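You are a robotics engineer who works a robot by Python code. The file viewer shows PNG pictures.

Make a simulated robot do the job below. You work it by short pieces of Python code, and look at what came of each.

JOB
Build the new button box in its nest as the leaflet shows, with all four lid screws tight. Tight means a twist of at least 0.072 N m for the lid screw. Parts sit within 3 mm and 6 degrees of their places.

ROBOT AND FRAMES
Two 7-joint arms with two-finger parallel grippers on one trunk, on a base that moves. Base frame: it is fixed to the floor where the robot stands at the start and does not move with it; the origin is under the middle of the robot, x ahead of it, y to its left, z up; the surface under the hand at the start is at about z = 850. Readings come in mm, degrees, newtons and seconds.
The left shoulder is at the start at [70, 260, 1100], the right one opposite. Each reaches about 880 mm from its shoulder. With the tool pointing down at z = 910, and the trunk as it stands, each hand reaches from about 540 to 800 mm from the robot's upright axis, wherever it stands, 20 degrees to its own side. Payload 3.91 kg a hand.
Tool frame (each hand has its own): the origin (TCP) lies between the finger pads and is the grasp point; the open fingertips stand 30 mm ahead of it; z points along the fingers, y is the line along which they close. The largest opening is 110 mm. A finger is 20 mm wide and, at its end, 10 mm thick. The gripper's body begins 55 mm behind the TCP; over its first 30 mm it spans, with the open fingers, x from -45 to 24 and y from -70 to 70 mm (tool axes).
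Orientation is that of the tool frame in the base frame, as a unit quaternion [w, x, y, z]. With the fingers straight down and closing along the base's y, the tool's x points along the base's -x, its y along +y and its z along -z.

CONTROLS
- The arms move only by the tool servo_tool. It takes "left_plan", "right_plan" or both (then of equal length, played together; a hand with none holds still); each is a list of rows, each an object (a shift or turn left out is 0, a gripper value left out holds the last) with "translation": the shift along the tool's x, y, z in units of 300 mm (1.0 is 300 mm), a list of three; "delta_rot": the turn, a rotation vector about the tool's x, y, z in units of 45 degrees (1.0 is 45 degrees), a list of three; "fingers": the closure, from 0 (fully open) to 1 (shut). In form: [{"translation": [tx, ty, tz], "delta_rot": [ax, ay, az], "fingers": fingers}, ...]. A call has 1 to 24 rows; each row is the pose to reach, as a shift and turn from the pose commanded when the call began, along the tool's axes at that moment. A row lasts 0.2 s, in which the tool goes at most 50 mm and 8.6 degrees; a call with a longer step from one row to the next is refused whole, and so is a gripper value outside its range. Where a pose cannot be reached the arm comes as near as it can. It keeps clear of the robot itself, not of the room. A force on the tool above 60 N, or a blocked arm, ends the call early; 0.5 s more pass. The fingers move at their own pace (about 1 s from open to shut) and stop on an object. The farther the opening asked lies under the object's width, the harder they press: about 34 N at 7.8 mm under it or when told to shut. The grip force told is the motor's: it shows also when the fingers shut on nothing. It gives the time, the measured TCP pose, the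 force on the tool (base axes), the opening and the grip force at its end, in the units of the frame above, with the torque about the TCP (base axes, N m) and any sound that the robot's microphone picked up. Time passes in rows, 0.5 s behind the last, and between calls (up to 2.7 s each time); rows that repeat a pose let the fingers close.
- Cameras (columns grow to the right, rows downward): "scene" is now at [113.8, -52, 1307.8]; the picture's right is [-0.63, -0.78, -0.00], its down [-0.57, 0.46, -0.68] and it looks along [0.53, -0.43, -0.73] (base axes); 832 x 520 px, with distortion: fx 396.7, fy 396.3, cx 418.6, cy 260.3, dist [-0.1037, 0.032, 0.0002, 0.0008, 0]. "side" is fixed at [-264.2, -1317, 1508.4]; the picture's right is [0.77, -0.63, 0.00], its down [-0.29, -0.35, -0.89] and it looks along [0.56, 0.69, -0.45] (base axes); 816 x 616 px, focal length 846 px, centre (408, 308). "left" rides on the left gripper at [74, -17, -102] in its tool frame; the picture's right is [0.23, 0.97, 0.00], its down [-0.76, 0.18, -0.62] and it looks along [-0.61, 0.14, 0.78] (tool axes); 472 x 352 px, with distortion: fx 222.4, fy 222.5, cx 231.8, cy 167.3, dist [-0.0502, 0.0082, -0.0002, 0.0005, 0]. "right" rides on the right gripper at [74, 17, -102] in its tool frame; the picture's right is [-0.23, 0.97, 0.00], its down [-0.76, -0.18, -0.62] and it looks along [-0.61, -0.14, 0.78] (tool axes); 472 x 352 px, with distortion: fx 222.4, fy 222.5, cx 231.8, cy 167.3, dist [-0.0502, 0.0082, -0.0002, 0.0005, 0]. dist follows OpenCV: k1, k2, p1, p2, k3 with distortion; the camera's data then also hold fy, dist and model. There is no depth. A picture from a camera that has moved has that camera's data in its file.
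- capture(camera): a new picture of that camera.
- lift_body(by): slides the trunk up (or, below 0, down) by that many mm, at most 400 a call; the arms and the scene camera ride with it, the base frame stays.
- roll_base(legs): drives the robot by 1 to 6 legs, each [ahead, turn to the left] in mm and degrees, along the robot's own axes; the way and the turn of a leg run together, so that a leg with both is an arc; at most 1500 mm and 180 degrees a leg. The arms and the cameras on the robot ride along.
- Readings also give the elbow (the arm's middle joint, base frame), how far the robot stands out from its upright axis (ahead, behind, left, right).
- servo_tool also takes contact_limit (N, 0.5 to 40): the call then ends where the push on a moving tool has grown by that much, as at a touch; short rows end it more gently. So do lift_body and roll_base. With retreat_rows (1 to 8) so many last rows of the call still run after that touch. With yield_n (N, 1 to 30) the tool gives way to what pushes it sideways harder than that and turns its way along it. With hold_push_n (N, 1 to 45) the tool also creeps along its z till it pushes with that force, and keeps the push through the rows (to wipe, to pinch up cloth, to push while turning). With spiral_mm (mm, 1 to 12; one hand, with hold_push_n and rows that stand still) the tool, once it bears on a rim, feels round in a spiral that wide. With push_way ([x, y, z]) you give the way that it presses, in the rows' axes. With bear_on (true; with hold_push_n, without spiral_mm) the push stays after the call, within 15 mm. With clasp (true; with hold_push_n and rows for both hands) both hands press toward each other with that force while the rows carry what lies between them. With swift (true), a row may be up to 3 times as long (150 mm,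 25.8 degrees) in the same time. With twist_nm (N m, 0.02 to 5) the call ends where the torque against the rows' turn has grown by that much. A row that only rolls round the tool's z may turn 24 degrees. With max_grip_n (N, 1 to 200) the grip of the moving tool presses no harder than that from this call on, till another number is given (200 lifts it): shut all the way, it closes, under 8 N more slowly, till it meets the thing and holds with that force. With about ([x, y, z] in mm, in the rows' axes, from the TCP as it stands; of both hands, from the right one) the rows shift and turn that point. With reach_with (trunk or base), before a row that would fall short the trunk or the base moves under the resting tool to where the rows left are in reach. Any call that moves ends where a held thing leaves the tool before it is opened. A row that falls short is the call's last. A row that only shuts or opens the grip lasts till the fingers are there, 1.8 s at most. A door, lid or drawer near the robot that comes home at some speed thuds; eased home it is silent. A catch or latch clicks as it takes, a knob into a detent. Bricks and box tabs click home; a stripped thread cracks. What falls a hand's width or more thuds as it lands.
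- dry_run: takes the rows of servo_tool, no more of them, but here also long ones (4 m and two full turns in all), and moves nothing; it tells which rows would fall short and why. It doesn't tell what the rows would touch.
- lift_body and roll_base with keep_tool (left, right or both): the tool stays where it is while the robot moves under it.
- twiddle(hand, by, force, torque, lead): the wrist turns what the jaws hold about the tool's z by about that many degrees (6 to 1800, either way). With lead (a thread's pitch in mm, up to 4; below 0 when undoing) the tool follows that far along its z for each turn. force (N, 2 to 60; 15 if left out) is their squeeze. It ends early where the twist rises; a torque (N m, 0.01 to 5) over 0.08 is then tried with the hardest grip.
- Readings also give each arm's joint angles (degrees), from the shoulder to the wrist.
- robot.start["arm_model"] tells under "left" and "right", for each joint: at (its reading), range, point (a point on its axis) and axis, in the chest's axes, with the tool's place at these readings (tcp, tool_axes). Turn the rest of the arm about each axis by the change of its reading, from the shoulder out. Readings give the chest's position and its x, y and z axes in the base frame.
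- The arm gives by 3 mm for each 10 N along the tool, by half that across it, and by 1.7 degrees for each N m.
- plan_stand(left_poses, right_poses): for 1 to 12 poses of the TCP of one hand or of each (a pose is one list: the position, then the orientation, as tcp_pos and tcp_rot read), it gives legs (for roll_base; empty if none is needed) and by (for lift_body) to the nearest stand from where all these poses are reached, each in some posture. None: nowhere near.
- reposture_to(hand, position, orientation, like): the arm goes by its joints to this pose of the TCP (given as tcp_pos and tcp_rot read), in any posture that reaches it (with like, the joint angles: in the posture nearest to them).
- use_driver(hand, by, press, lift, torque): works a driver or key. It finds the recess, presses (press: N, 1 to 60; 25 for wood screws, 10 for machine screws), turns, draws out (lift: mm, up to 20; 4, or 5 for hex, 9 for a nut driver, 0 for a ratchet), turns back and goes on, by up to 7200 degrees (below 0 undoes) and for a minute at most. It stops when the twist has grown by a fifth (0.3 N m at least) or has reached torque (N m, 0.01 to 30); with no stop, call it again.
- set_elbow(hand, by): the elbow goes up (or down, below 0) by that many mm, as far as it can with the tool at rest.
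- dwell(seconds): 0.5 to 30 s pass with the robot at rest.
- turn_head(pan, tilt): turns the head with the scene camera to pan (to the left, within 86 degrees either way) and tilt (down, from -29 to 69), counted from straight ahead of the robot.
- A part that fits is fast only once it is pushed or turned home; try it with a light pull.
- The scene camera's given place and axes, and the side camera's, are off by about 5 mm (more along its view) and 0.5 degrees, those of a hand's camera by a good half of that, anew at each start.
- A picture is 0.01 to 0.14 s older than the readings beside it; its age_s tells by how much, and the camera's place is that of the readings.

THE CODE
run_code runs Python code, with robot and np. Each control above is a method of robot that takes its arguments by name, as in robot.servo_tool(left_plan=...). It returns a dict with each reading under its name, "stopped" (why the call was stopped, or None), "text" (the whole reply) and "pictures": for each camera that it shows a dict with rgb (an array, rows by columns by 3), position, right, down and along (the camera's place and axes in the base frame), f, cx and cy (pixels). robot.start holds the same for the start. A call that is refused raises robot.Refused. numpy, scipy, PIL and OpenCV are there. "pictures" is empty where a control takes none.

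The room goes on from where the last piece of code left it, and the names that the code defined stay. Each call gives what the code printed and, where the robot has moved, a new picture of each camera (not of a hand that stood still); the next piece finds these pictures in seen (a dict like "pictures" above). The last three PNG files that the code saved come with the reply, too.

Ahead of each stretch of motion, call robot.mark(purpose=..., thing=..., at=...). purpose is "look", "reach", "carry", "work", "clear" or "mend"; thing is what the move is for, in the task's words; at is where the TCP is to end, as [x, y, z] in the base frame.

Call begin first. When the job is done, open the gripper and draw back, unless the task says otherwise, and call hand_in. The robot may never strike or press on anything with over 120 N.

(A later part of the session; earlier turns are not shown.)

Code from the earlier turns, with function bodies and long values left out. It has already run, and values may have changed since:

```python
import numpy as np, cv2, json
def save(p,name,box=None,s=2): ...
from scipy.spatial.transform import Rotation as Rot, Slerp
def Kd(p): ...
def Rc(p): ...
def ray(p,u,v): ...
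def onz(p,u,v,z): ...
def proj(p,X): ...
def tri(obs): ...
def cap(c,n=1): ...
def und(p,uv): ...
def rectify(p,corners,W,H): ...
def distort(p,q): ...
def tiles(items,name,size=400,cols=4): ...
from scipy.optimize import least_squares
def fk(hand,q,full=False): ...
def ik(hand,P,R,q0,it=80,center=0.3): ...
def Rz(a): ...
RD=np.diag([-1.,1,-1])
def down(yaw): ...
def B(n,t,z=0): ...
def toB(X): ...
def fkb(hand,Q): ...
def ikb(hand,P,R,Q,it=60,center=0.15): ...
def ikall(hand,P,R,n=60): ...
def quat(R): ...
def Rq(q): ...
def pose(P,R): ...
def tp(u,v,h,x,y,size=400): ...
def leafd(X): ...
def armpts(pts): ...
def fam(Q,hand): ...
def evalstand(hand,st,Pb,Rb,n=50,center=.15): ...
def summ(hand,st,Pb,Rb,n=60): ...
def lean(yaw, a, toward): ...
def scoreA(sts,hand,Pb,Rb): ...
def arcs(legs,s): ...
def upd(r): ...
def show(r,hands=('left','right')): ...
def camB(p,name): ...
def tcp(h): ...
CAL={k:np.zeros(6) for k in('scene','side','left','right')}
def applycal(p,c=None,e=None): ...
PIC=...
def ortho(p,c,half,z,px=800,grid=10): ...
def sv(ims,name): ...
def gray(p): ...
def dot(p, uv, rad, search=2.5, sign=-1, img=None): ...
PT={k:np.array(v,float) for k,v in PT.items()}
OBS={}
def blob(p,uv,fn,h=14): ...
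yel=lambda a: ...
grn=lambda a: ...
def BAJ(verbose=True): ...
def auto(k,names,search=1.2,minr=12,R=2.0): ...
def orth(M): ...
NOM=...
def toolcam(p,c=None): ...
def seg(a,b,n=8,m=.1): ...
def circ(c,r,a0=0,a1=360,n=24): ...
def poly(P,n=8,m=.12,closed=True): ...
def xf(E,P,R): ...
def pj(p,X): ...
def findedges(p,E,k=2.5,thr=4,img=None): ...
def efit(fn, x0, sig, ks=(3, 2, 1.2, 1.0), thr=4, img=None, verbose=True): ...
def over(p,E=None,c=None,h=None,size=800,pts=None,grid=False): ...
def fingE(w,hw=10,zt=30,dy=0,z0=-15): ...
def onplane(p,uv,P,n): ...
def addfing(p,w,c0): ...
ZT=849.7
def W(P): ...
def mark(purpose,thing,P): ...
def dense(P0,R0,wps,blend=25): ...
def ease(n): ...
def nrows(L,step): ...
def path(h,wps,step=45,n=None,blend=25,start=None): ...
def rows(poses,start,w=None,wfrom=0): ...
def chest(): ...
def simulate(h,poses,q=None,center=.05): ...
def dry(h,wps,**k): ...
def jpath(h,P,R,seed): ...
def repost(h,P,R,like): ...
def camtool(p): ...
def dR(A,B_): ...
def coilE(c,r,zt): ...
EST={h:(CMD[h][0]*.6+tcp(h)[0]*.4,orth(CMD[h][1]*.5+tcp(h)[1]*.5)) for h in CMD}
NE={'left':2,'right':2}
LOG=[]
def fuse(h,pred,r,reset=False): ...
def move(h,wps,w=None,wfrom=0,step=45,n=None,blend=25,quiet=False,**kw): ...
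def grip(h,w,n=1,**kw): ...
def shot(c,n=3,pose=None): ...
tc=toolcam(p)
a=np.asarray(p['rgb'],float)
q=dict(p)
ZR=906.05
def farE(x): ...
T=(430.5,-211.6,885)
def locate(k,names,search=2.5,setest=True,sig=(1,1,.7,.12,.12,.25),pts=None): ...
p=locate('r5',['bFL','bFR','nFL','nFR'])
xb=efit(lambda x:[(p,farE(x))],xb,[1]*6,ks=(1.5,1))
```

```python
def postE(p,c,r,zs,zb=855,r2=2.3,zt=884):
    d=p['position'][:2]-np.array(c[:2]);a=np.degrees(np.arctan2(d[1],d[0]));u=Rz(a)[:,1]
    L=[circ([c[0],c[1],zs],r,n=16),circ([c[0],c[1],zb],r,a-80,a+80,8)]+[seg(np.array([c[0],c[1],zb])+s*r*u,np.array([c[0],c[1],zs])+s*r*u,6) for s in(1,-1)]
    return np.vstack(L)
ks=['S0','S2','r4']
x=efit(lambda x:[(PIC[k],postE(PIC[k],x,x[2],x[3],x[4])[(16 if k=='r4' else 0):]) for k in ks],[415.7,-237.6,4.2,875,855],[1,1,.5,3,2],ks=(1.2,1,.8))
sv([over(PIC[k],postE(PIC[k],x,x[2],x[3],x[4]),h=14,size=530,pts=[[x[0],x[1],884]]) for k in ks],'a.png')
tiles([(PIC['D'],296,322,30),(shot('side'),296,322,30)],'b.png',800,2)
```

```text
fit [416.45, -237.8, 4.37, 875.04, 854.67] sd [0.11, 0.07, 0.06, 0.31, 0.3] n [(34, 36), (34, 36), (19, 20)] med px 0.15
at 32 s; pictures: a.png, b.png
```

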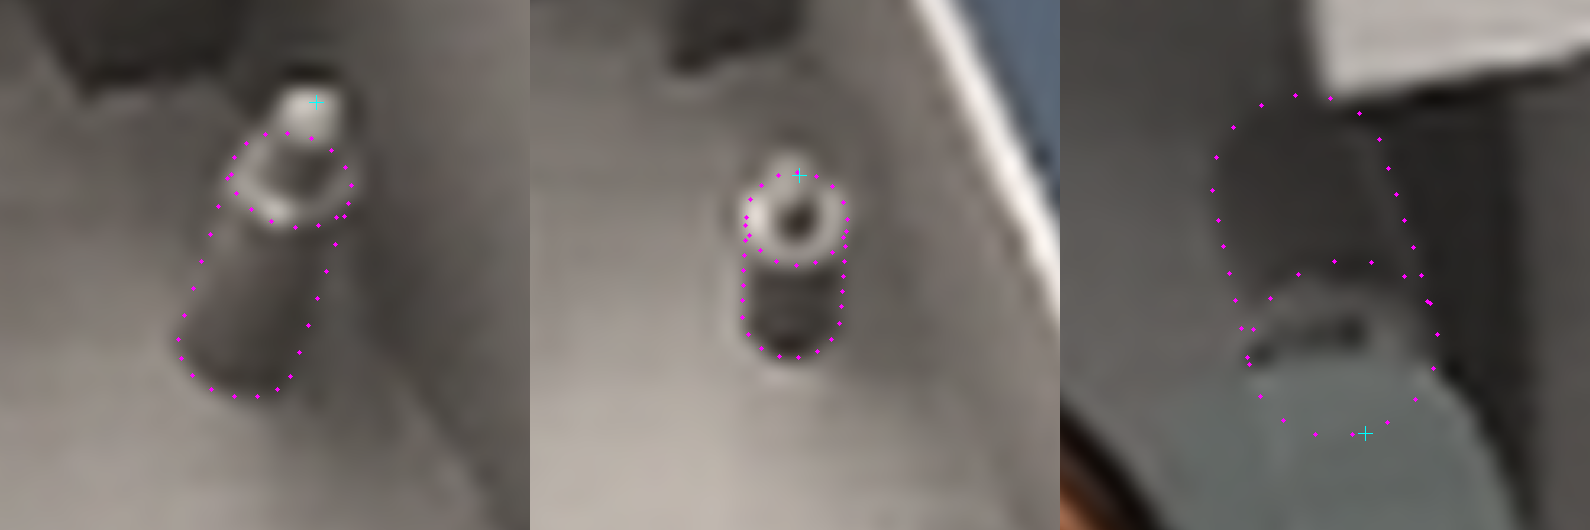

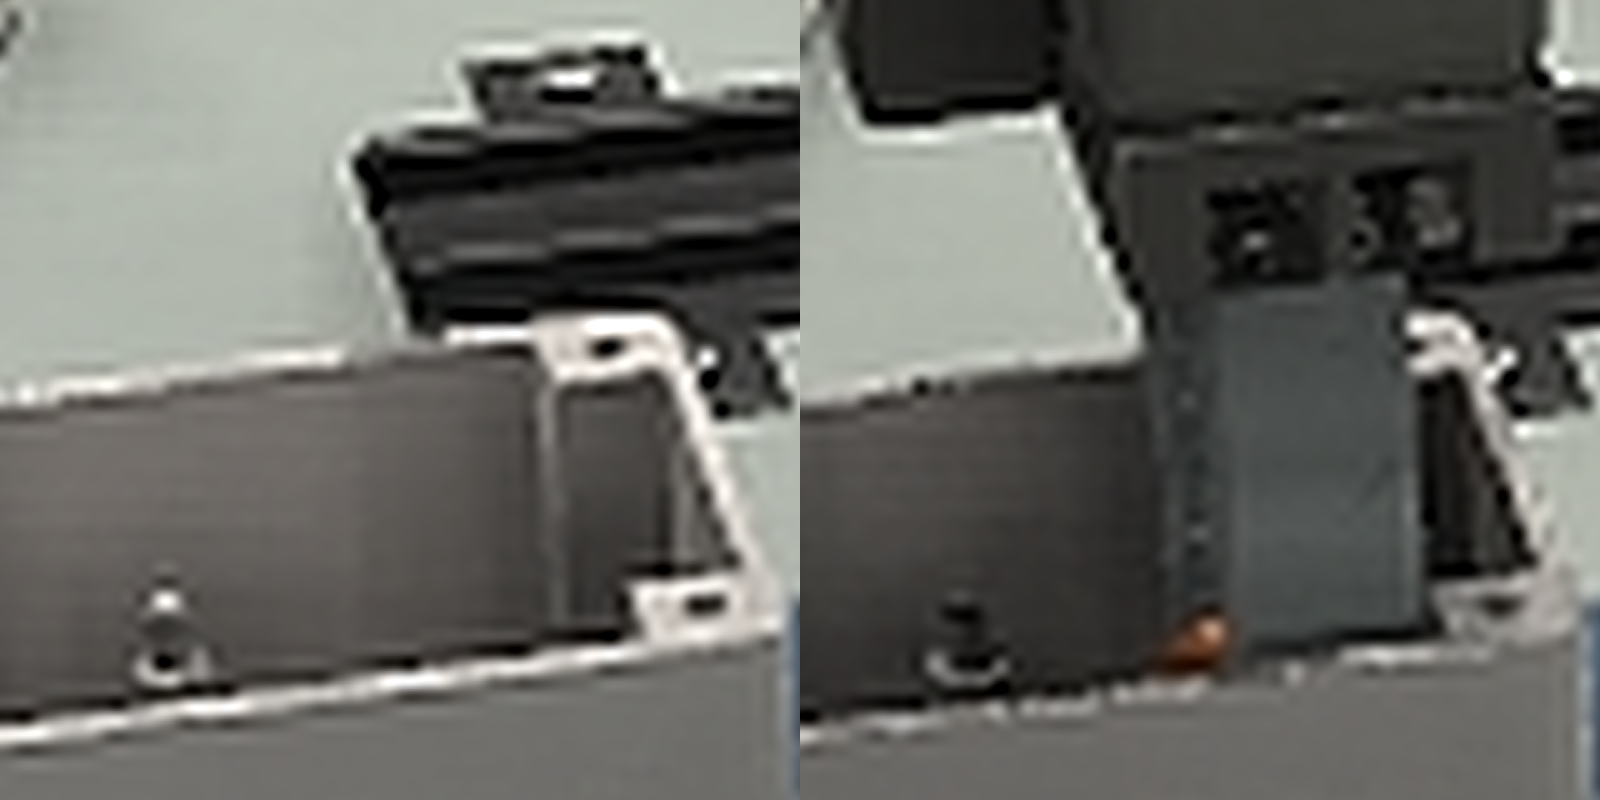

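```python
Rl=lean(180,1.1,180);tip=np.array([430.45,-211.05,0])
def at(tipxy,z,R,off=(0,0,30)): return np.array([tipxy[0],tipxy[1],z])-R@np.array(off,float)
r=move('right',[(at(tip,877.9,Rl),Rl),(at(tip,855,Rl),None)],step=4,blend=1,contact_limit=5)
PIC['r6']=p=shot('right');p=locate('r6',['bFL','bFR','nFL','nFR'])
sv([over(p,None,(235,130),85,1000,pts=[PT[k] for k in('bFL','bFR','pin')])],'a.png')
```

```text
t 34.6 stopped: stopped in row 9 (right hand): the force on the tool changed by as much as was asked; the commanded pose now lies on the row's line, as far along as the tool got chest [23.4, -99.3, 1289.9]
  right [ 430.9 -210.8  887.9] rpy [0.29, 0.88, 179.97] F [-0.1  0.2  0.6] T [0.0, 0.02, 0.02] w 32.6 gf 20.3 q [87, -6, -116, 101, -65, -9, -4]
   right joints allow a turn about the tool's z of : [180.0, -180.0]
   stopped in row 9 (right hand) : the force on the tool changed by as much as was asked; the commanded pose now lies on the row's line, as far along as the tool got
    read-aim [1.  0.2 2.9] est [ 430.9 -210.8  887.9]
locate r6 d [-0.03, -0.35, 0.21, 0.44, -0.14, -0.06] res [0.4, 0.05, 0.12, 0.12, -0.34, -0.19, -0.3, -0.05] tcp [430.83, -211.17, 888.11] rpy [-0.16, 1.02, 179.9]
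at 35 s; pictures: scene, right, side, a.png
```

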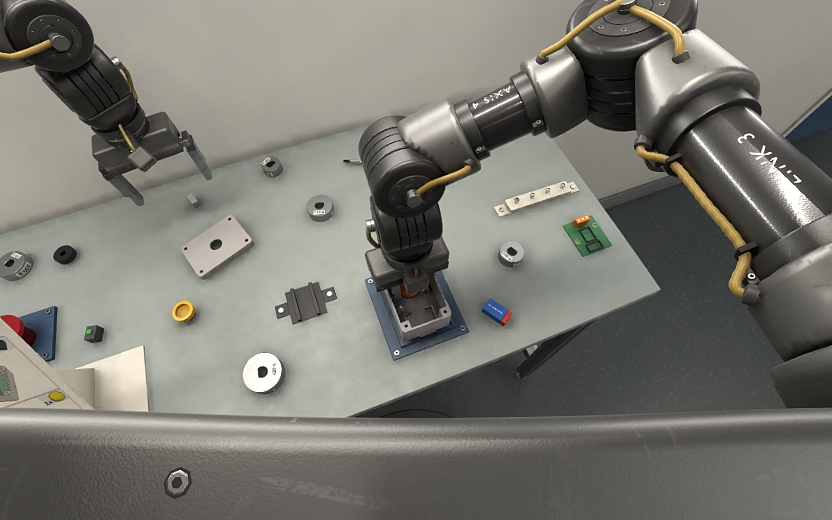

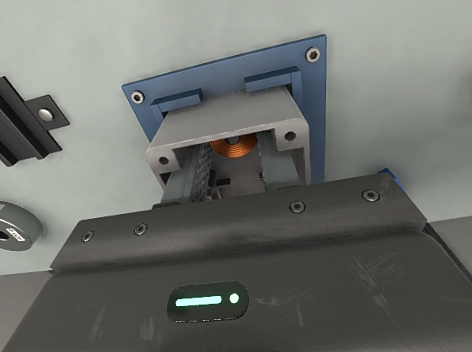

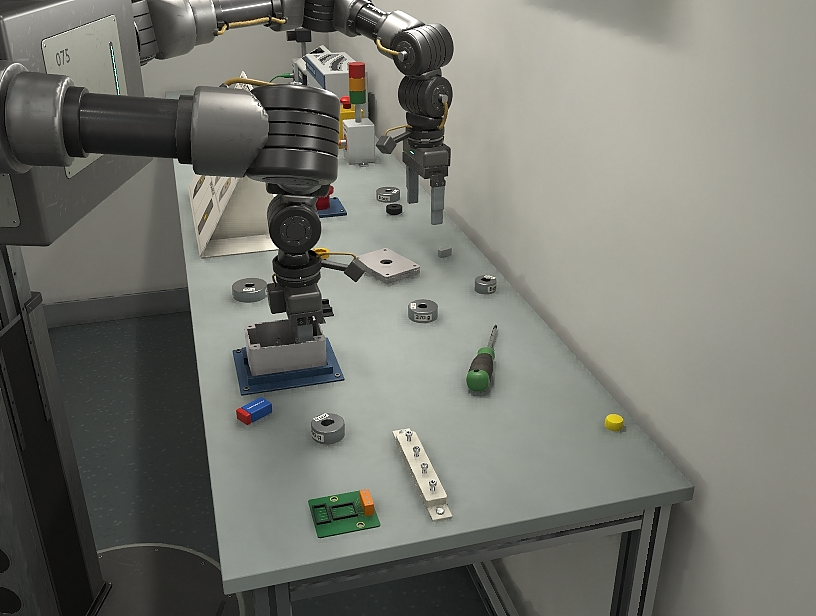

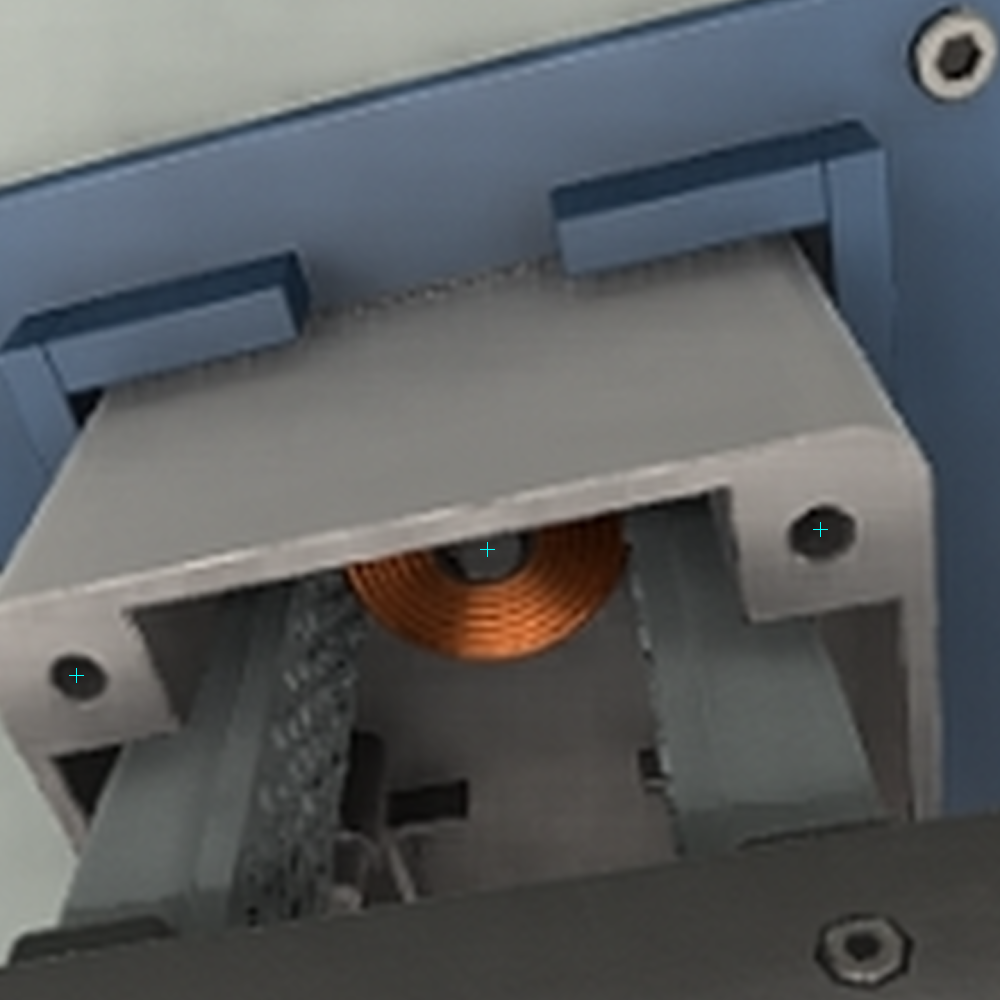

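```python
P,R=EST['right']
mark('clear','coil',(428,-211,950))
move('right',[(P+[0,0.7,0.2],None)],w=36,n=3)
r=move('right',[(P+[-0.2,0.7,24],None)],step=6,contact_limit=3)
if not r['stopped']:
    move('right',[((430.3,-210.6,943),None),((412,-218,958),down(182))],step=20,blend=6)
PIC['r7']=p=shot('right',5);p=locate('r7',['nFL','nFR','bFL','bFR'])
sv([over(p,None,(235,110),85,1000,pts=[PT[k] for k in('bFL','bFR','pin')],grid=True)],'a.png')
def bright(p,o=30,g=2.5):
    q=dict(p);q['rgb']=np.clip((np.asarray(p['rgb'],float)-o)*g,0,255).astype(np.uint8);return q
sv([ortho(bright(PIC[k]),(375,-211),35,862,530) for k in('r5','r6','r7')],'b.png')
```

```text
t 35.4 stopped: None chest [23.5, -99.3, 1289.9]
  right [ 428.9 -210.7  888.2] rpy [0.29, 0.88, 179.97] F [-0.6 -0.7  1.1] T [0.01, 0.02, -0.02] w 35.8 gf 0.1 q [87, -6, -116, 102, -65, -9, -4]
   right joints allow a turn about the tool's z of : [180.0, -180.0]
    read-aim [-1.9 -0.2 -0.1] est [ 430.4 -210.5  888.3]
t 37.0 stopped: None chest [23.5, -99.3, 1289.9]
  right [ 428.6 -209.4  910.8] rpy [0.29, 0.88, 179.97] F [-0.4 -0.1 -0.1] T [0.01, 0.03, 0.01] w 35.8 gf 0.1 q [89, -6, -114, 104, -67, -7, -2]
   right joints allow a turn about the tool's z of : [170.0, -180.0]
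    read-aim [-2.   1.1 -1.3] est [ 430.1 -210.2  911.8]
  !! off aim [-2.3  1.7  1.2]
t 38.0 stopped: None chest [23.3, -99.3, 1289.9]
  right [ 409.7 -216.3  959.2] rpy [0.43, 0.2, -178.28] F [ 0.  -0.9  0.6] T [0.03, -0.02, -0.01] w 35.8 gf 0.1 q [94, -4, -110, 112, -70, -4, 2]
   right joints allow a turn about the tool's z of : [170.0, -180.0]
    read-aim [-2.3  1.7  1.2] est [ 409.7 -216.3  959.2]
miss r7 bFR [-0.2  2.4] 99
locate r7 d [1.38, -0.44, 0.25, 0.03, -0.01, -0.01] res [-0.28, 0.1, 0.08, 0.01, 0.1, -0.11] tcp [411.07, -216.72, 959.45] rpy [0.4, 0.21, -178.29]
at 38 s; pictures: scene, right, side, a.png, b.png
```

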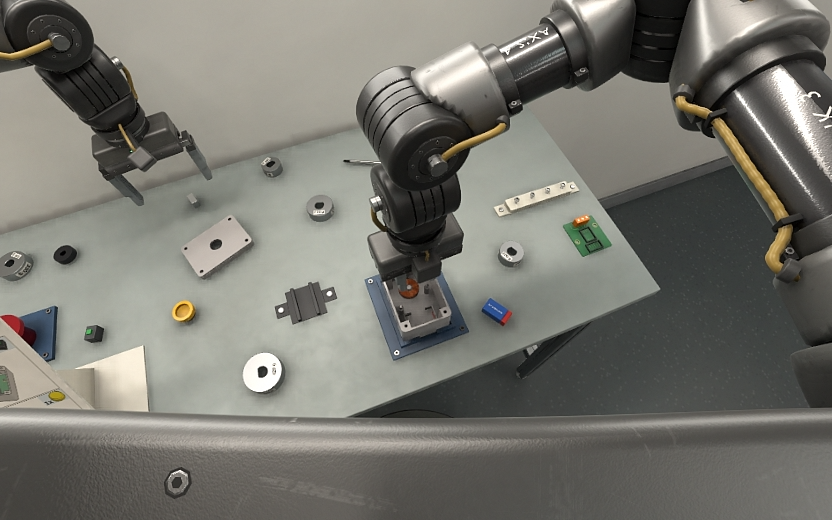

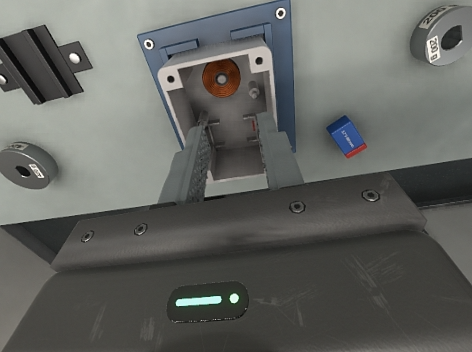

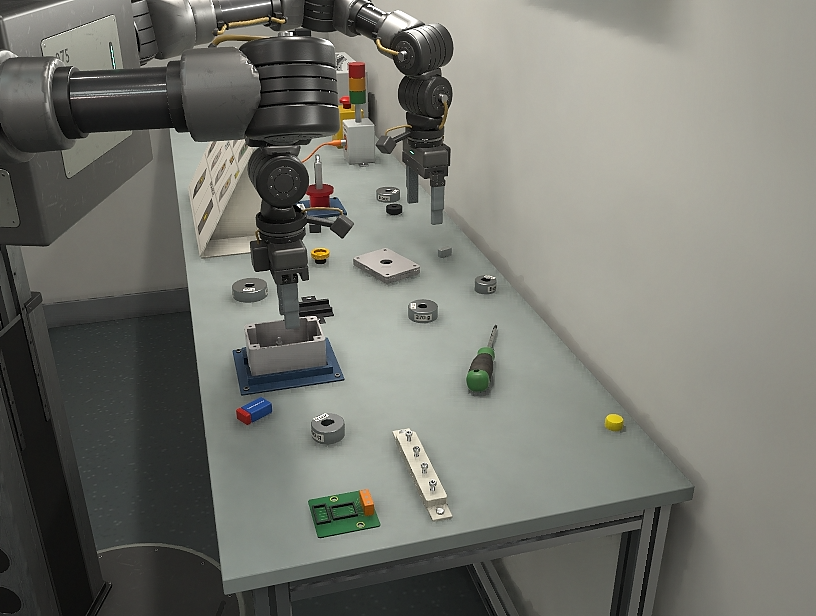

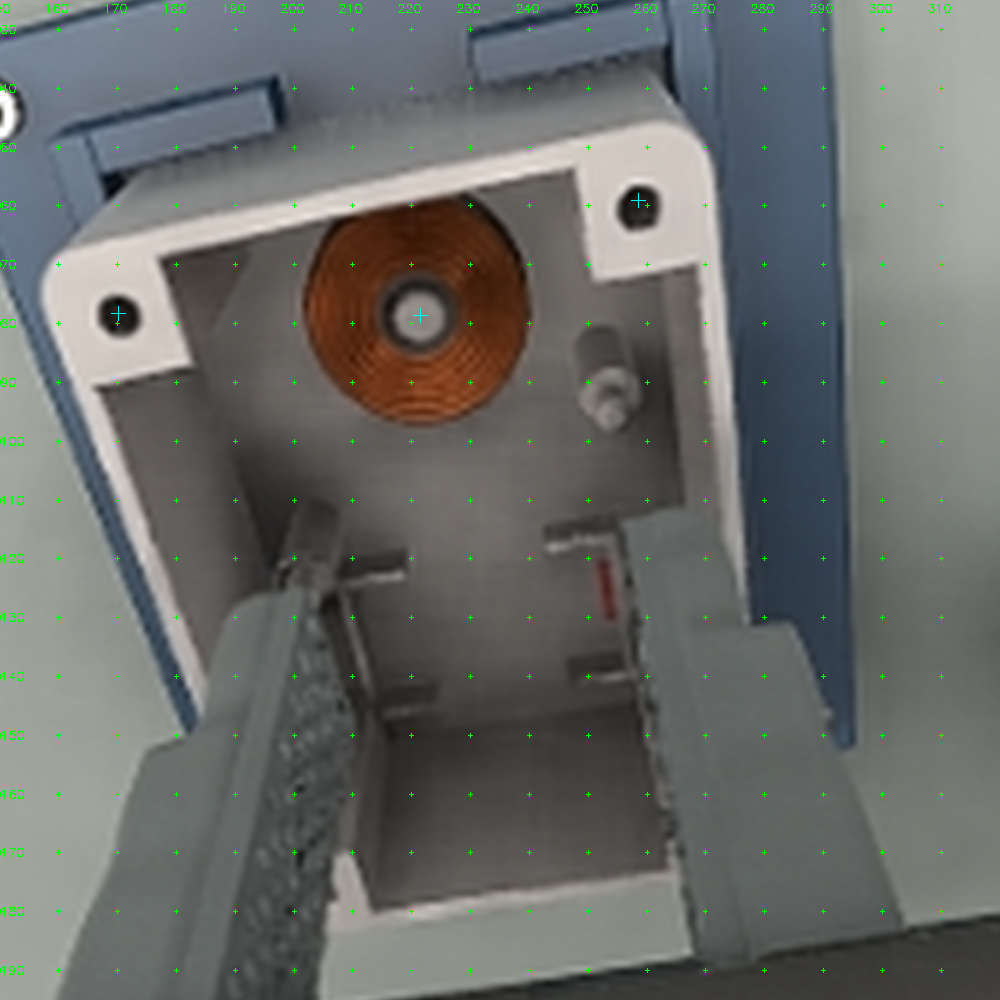

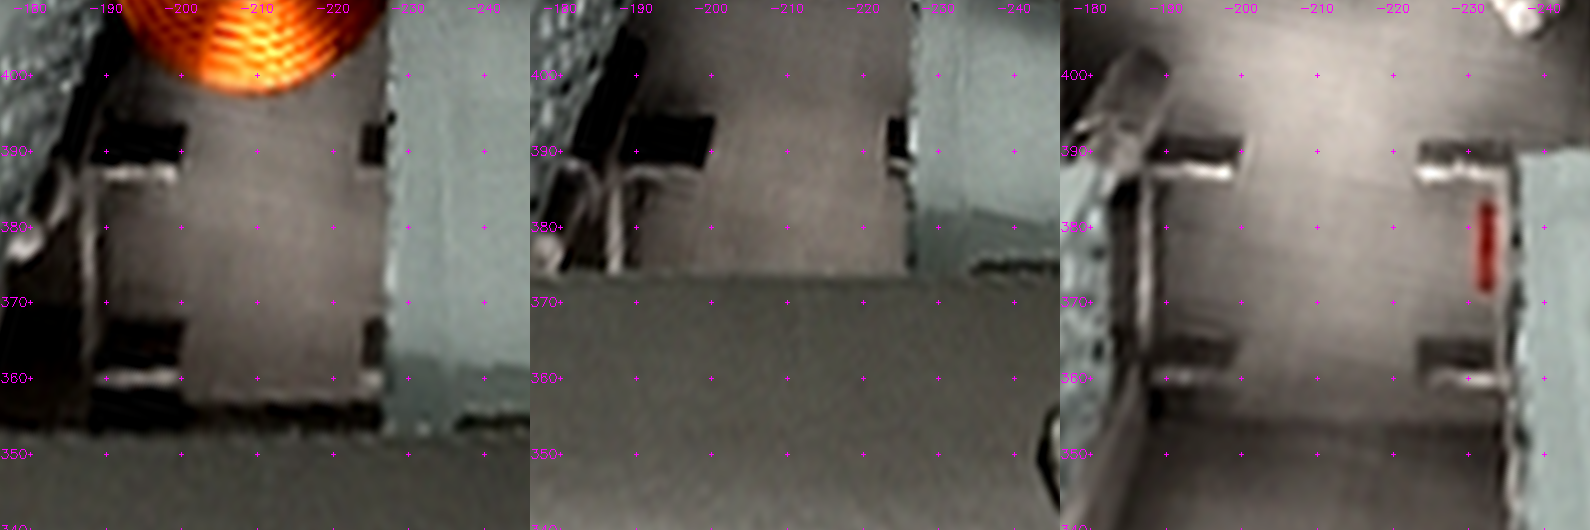

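```python
BH={'bFL':(46.35,31.2),'bFR':(46.35,-31.2),'bNR':(-46.35,-31.2),'bNL':(-46.35,31.2)}
BOX=np.array([402.37,-211.55,0.12])
def bx(u,v,z,b=None):
    b=BOX if b is None else b;q=Rz(b[2])@np.array([u,v,0.]);return np.array([b[0]+q[0],b[1]+q[1],z])
PIC['D2']=shot('side',5);PIC['D2']['e']=PIC['D']['e'];applycal(PIC['D2']);PIC['S3']=shot('scene',5)
for a,b in(('D','D2'),('S2','S3')):
    for n in list(BH)+['nNL','nNR']:
        p=PIC[b];rad=2.0*p['f']/((PT[n]-p['position'])@p['along']);u,s=dot(p,OBS[a,n],rad,2.5);print(b,n,(u-OBS[a,n]).round(2).tolist(),round(s))
def boxE(c,yaw,L,Wd,z0,z1,p=None,top=True,n=8):
    # visible outline of a block
    C=np.array([[L/2,Wd/2],[L/2,-Wd/2],[-L/2,-Wd/2],[-L/2,Wd/2]]);R=Rz(yaw);o=np.array([c[0],c[1],0.])
    E=[poly([np.r_[q,z1] for q in C],n,.15)] if top else []
    if p is not None:
        for i in p: E.append(seg(np.r_[C[i],z0],np.r_[C[(i+1)%4],z0],n,.15))
    return xf(np.vstack(E),o,R)
f=lambda x:[(PIC['r7'],boxE(x,x[2],x[3],x[4],ZT,x[5],[0])),(PIC['S2'],boxE(x,x[2],x[3],x[4],ZT,x[5],[3])),(PIC['D'],boxE(x,x[2],x[3],x[4],ZT,x[5],[1,2]))]
xbat=efit(f,[339.5,-329,31,42.5,23.5,865.5],[2,2,3,1,1,2],ks=(2,1.2,1))
sv([over(p,E,size=530) for p,E in f(xbat)],'a.png')
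```

```text
D2 bFL [0.0, 0.0] 114
D2 bFR [-0.25, 0.0] 94
D2 bNR [-0.5, 0.0] 80
D2 bNL [-0.62, 0.0] 88
D2 nNL [0.0, 0.0] 87
D2 nNR [-0.12, 0.0] 40
S3 bFL [1.75, 1.75] 6
S3 bFR [1.25, -2.12] 5
S3 bNR [-0.25, 0.62] 90
S3 bNL [-0.12, 0.0] 110
S3 nNL [0.0, 0.0] 112
S3 nNR [0.38, -0.12] 23
fit [340.33, -331.0, 30.37, 43.56, 23.4, 863.31] sd [0.08, 0.08, 0.38, 0.15, 0.16, 0.09] n [(40, 40), (40, 40), (48, 48)] med px 0.19
at 38 s; pictures: a.png
```

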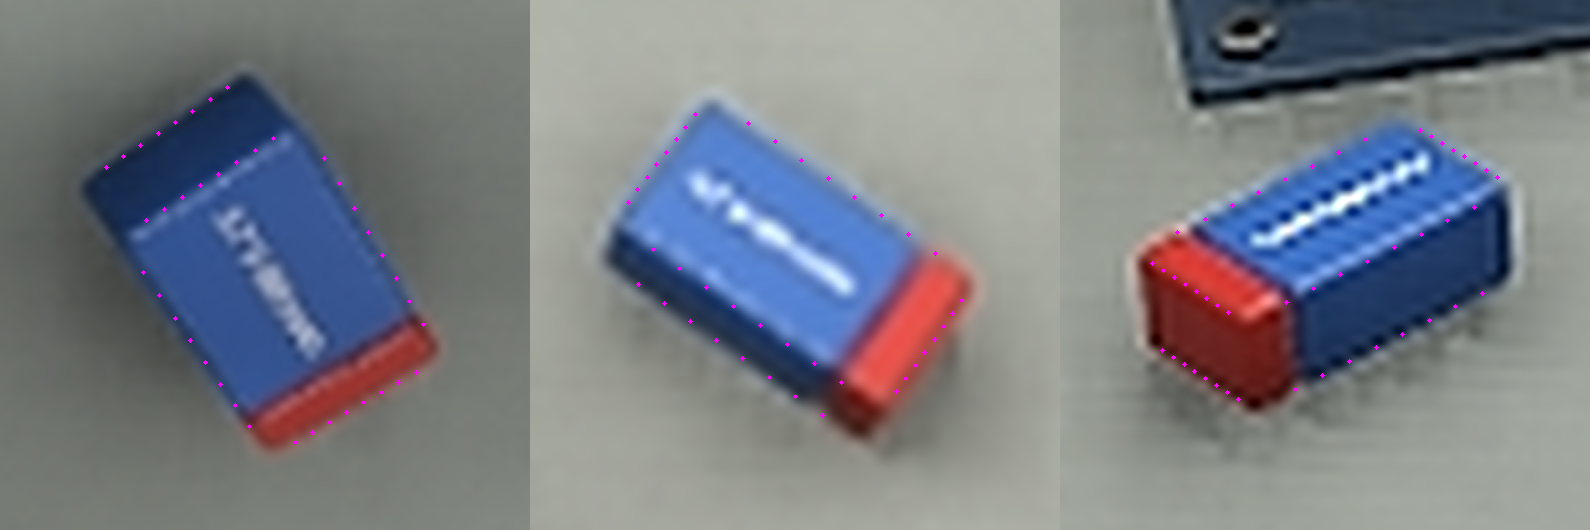

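```python
G=(340.3,-331.0,885.9)
mark('reach','battery',G)
move('right',[((340.3,-331,962),down(210.4)),(G,None)],w=38,step=32,blend=35)
PIC['r8']=p=shot('right')
f=lambda x:[(p,boxE(x,x[2],x[3],x[4],ZT,863.5,[0]))]
xb8=efit(f,xbat[:5],[2,2,3,1,1],ks=(2,1.2,1))
sv([over(p,E,size=800,h=55) for p,E in f(xb8)],'a.png')
```

```text
!! off aim [ 2.  -0.1 -2.6]
t 40.1 stopped: None chest [23.3, -99.4, 1289.9]
  right [ 342.3 -331.1  883.3] rpy [-0.24, -0.1, -149.38] F [-0.9 -0.3  0.2] T [0.0, -0.03, -0.04] w 38.9 gf 0.0 q [86, 14, -120, 124, -66, -20, -35]
   right joints allow a turn about the tool's z of : [210.0, -140.0]
    read-aim [ 2.  -0.1 -2.6] est [ 342.3 -331.1  883.3]
fit [341.93, -330.46, 31.05, 42.48, 23.23] sd [0.08, 0.08, 0.33, 0.17, 0.14] n [(40, 40)] med px 0.36
at 40 s; pictures: scene, right, side, a.png
```

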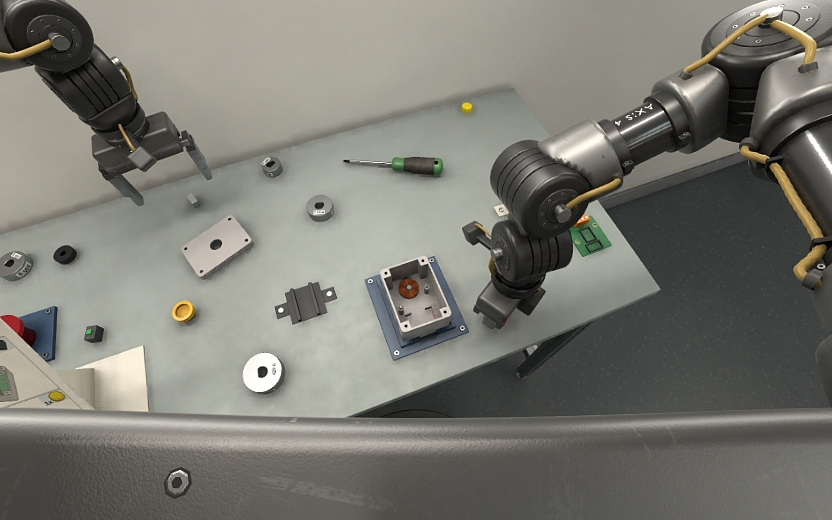

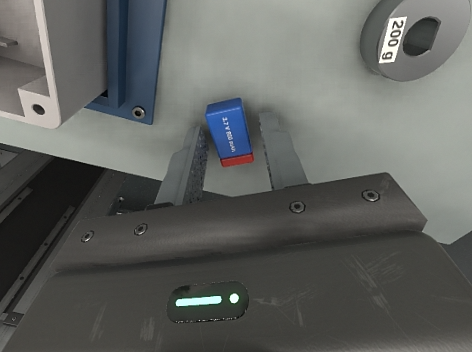

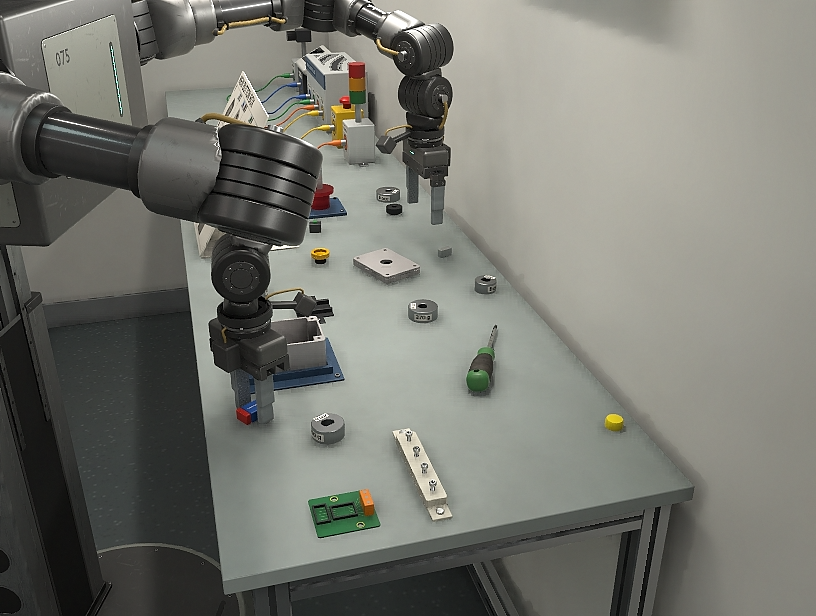

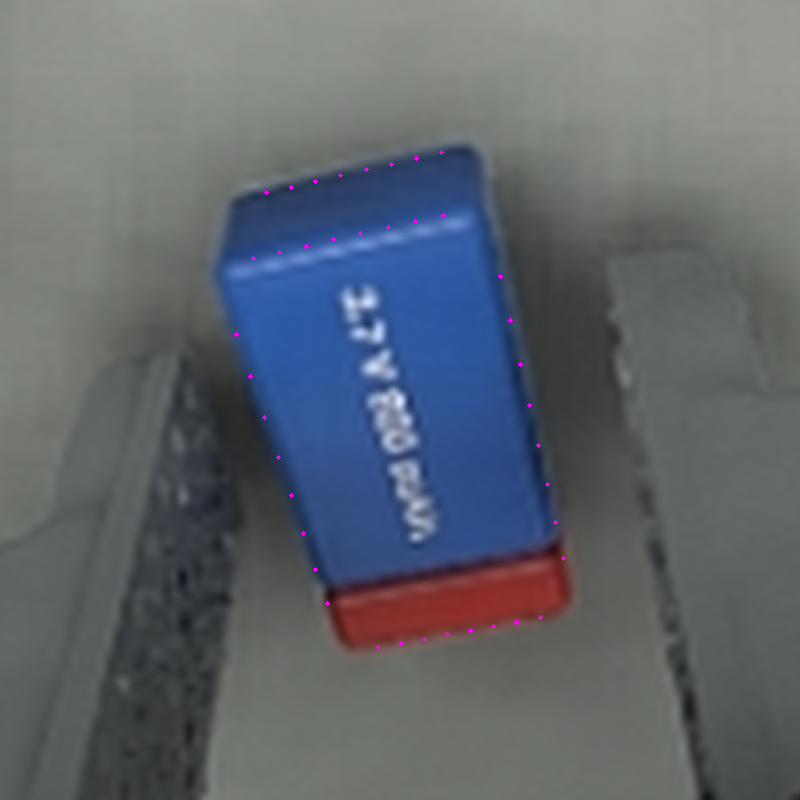

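```python
def fuse(h,pred,r,reset=False):
    P,R=tcp(h);F=np.linalg.norm(r[h+'_contact_force'])
    if reset or pred is None: EST[h]=(P,R);NE[h]=1;return
    LOG.append((h,P-pred[0],dR(R,pred[1]),F))
    if F>2.5: EST[h]=pred;return
    NE[h]=min(NE[h]+1,5);g=1/NE[h]
    if np.linalg.norm(P-pred[0])>4.5: g=1;NE[h]=1;print('  !! off aim',P-pred[0])
    EST[h]=(pred[0]+(P-pred[0])*g,orth(pred[1]*(1-g)+R*g))
def setbox(b):
    BOX[:]=b
    for n,(u,v) in BH.items(): PT[n]=bx(u,v,ZR)
def locbox(k,nest,holes,search=3,sb=(.35,.35,.3),sig=(1,1,.8,.12,.12,.2),top=None,R_=2.0):
    # joint fit of the hand's pose and the box's small shift in its nest
    p=PIC[k];h=p['name'];auto(k,nest,search);auto(k,holes,search,R=R_);ns=[n for n in nest+holes if (k,n) in OBS];P,R=p['tcp']
    def cam(x):
        q=dict(p);Pn=P+x[:3];Rn=Rot.from_rotvec(np.radians(x[3:6])).as_matrix()@R
        q['tcp']=(Pn,Rn);q['raw']=(Pn+Rn@NOM[h][0],Rn@NOM[h][1]);q['e']=np.zeros(6);return applycal(q)
    f=lambda x:np.r_[((pj(cam(x),[bx(*BH[n],ZR,BOX+x[6:]) if n in BH else PT[n] for n in ns])-np.array([OBS[k,n] for n in ns]))/.2).ravel(),x/np.r_[sig,sb]]
    s=least_squares(f,np.zeros(9),loss='soft_l1');PIC[k]=cam(s.x);setbox(BOX+s.x[6:])
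    print('loc',k,'d',s.x.round(2).tolist(),'res',(s.fun[:-9]*.2).round(2).tolist(),'\n   tcp',PIC[k]['tcp'][0].round(2).tolist(),'rpy',Rot.from_matrix(PIC[k]['tcp'][1]@RD).as_euler('xyz',degrees=True).round(2).tolist(),'BOX',BOX.round(2).tolist())
    EST[h]=PIC[k]['tcp'];NE[h]=5;return PIC[k]
locbox('r7',['nFL','nFR'],['bFL','bFR'])
PIC['r8']['tcp']=(np.array([341,-331,885.]),PIC['r8']['tcp'][1])
p=locbox('r8',['nNR'],['bNR'],search=5,sb=(.1,.1,.1))
xb8=efit(f,xbat[:5],[2,2,3,1,1],ks=(2,1.2,1))
```

```text
loc r7 d [0.03, -0.1, 0.29, 0.04, 0.01, 0.04, -0.22, 0.25, -0.24] res [-0.15, 0.02, 0.08, 0.06, 0.09, 0.04, -0.05, -0.11] 
   tcp [411.1, -216.82, 959.74] rpy [0.36, 0.21, -178.25] BOX [402.15, -211.3, -0.12]
loc r8 d [0.53, -0.61, -0.35, -0.05, 0.13, -0.13, -0.08, -0.01, -0.02] res [0.0, 0.3, 0.01, -0.14] 
   tcp [341.53, -331.61, 884.65] rpy [-0.26, -0.24, -149.5] BOX [402.07, -211.31, -0.14]
fit [340.0, -330.71, 30.36, 42.98, 22.47] sd [0.08, 0.07, 0.3, 0.17, 0.12] n [(40, 40)] med px 0.25
at 40 s; pictures: none, as the robot has not moved
```

```python
zb_bat=EST['right'][0][2]-ZT
grip('right',0,max_grip_n=22)
Rb=lean(270+BOX[2],9,0);Tb=bx(-29.0,0,856)
H=at(Tb,918,Rb,(0,0,zb_bat))
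mark('carry','battery',H)
move('right',[((341,-331,930),None),((350,-300,968),down(225)),(H+[0,-5,12],Rb),(H,None)],step=40,blend=25)
PIC['r9']=p=shot('right',5)
p=locbox('r9',['nNL','nFL'],['bNL','bFL'],search=4)
sv([over(p,None,(235,110),95,1100,pts=[PT[k] for k in BH]+[bx(u,v,862) for u in(-41.6,-16) for v in(22.8,-22.8)],grid=True)],'a.png')
```

```text
t 41.3 stopped: None chest [23.4, -99.4, 1289.9]
  right [ 341.9 -332.3  884.8] rpy [-0.24, -0.1, -149.38] F [ 0.2 -0.  -0.6] T [-0.01, 0.01, 0.02] w 23.1 gf 19.9 q [86, 14, -120, 124, -66, -20, -35]
   left_mean force : [-0.2, -0.15, 0.09]
   right_mean force : [-0.07, -0.26, 0.39]
   right joints allow a turn about the tool's z of : [210.0, -140.0]
t 44.2 stopped: None chest [23.5, -99.3, 1290.3]
  right [ 377.5 -211.8  953.1] rpy [-8.78, -0.01, -90.18] F [-0.2 -0.6 -0.2] T [0.03, 0.01, -0.01] w 23.1 gf 19.5 q [95, -5, -112, 112, -66, 5, -86]
   right joints allow a turn about the tool's z of : [260.0, -90.0]
    read-aim [-1.1 -0.6  0.6] est [ 378.3 -211.4  952.6]
miss r9 nFL [4. 0.] -1
loc r9 d [-0.48, 0.1, -1.29, 0.01, 0.03, 0.04, -0.1, 0.16, -0.13] res [-0.05, -0.02, 0.11, 0.02, -0.05, -0.01] 
   tcp [377.84, -211.26, 951.35] rpy [-8.99, -0.01, -90.1] BOX [401.97, -211.16, -0.27]
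at 44 s; pictures: scene, right, side, a.png
```

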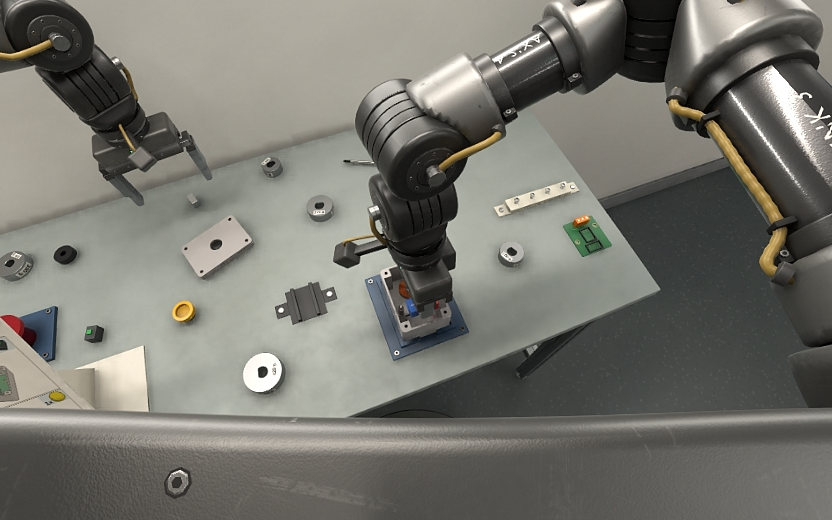

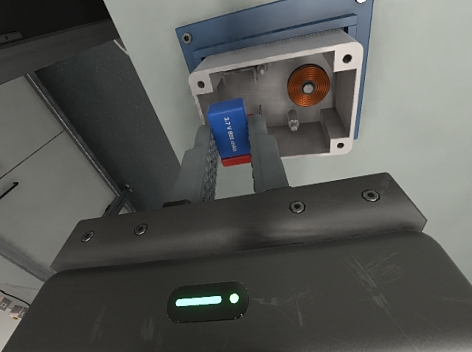

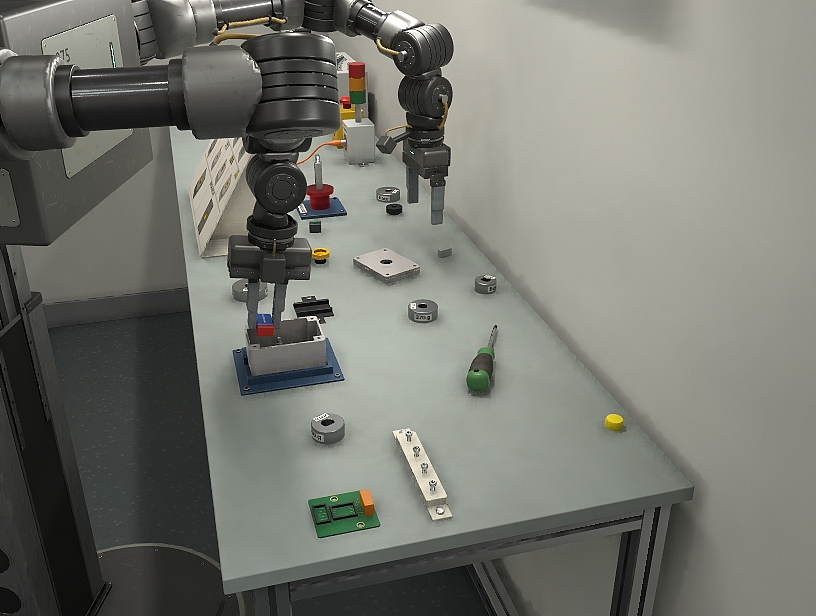

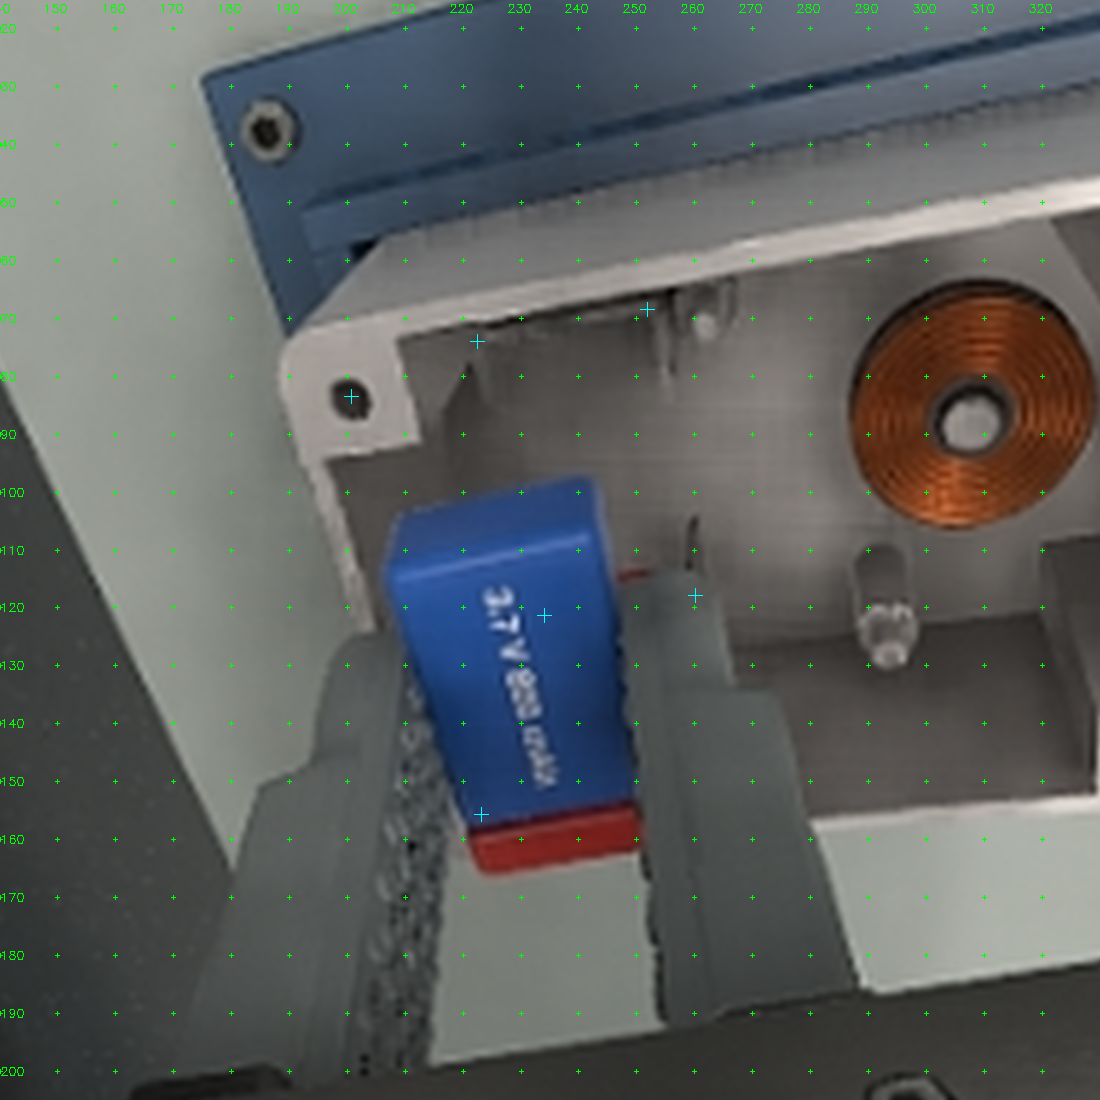

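```python
p=locbox('r9',['nNL'],['bNL','bFL','bFR'],search=3)
tc=toolcam(p)
def batE(x): return xf(np.vstack([seg([x[2]/2,-10,zb_bat],[x[2]/2,10,zb_bat]),seg([-x[2]/2,-10,zb_bat-14],[-x[2]/2,10,zb_bat-14])]),np.array([x[0],0,0]),Rz(x[1]))
x=efit(lambda x:[(tc,batE(x))],[-0.8,0,43],[2,2,2],ks=(2,1))
off=(x[0],0,zb_bat)
Rb=lean(270+BOX[2],9,0);Tb=bx(-28.9,0,856)
mark('carry','battery',at(Tb,857.8,Rb,off))
move('right',[(at(Tb,912,Rb,off),Rb),(at(Tb,880,Rb,off),None)],step=14,blend=4)
PIC['r10']=shot('right');p=locbox('r10',['nNL'],['bNL','bFL','bFR'],search=3)
Tb=bx(-28.9,0,856)
r=move('right',[(at(Tb,875,Rb,off),Rb),(at(Tb,855,Rb,off),None)],step=4,blend=2,contact_limit=4)
PIC['r11']=shot('right');p=locbox('r11',['nNL','nFL'],['bNL','bFL'],search=5)
P,R=EST['right'];print('battery bottom centre',P+R@np.array(off),Tb)
sv([over(p,None,(235,130),75,900)],'a.png')
```

```text
loc r9 d [0.02, 0.1, 0.12, -0.04, -0.03, 0.03, -0.08, 0.02, -0.03] res [-0.02, -0.0, 0.04, -0.13, -0.24, 0.02, 0.35, 0.11] 
   tcp [377.86, -211.16, 951.47] rpy [-8.96, -0.05, -90.07] BOX [401.89, -211.14, -0.29]
fit [-0.48, 1.18, 42.9] sd [0.07, 0.73, 0.14] n [(16, 16)] med px 0.12
t 45.2 stopped: None chest [23.6, -99.4, 1290.3]
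  right [ 377.5 -210.4  915.3] rpy [-8.78, -0.01, -90.18] F [0.7 0.1 0.1] T [0.01, 0.06, -0.02] w 23.1 gf 20.1 q [90, -6, -116, 109, -65, 1, -88]
   right joints allow a turn about the tool's z of : [260.0, -90.0]
    read-aim [-1.   0.1  0.8] est [ 378.3 -210.5  914.7]
loc r10 d [-0.31, 1.24, 0.27, -0.07, -0.03, 0.0, -0.07, 0.1, -0.07] res [-0.03, -0.03, 0.11, -0.01, -0.09, -0.14, 0.01, 0.73] 
   tcp [377.96, -209.24, 914.95] rpy [-8.93, -0.11, -90.27] BOX [401.82, -211.04, -0.36]
t 47.1 stopped: stopped in row 7 (right hand): the force on the tool changed by as much as was asked; the commanded pose now lies on the row's line, as far along as the tool got chest [23.6, -99.4, 1290.2]
  right [ 377.6 -211.3  897.4] rpy [-8.78, -0.02, -90.33] F [ 0.6  0.2 -0.2] T [-0.02, 0.01, -0.01] w 23.1 gf 19.9 q [88, -6, -117, 107, -64, 0, -90]
   right joints allow a turn about the tool's z of : [260.0, -90.0]
   stopped in row 7 (right hand) : the force on the tool changed by as much as was asked; the commanded pose now lies on the row's line, as far along as the tool got
    read-aim [-0.8 -1.   7.9] est [ 377.6 -211.3  897.4]
loc r11 d [0.79, 1.03, 0.49, 0.04, -0.05, 0.37, 0.32, 0.05, 0.25] res [-0.08, 0.13, 0.11, -0.06, 0.05, -0.07, -0.07, 0.03] 
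   tcp [378.38, -210.3, 897.89] rpy [-8.73, 0.02, -89.96] BOX [402.14, -210.99, -0.11]
battery bottom centre [ 373.1 -210.8  863.3] [ 372.9 -210.9  856. ]
at 47 s; pictures: scene, right, side, a.png
```

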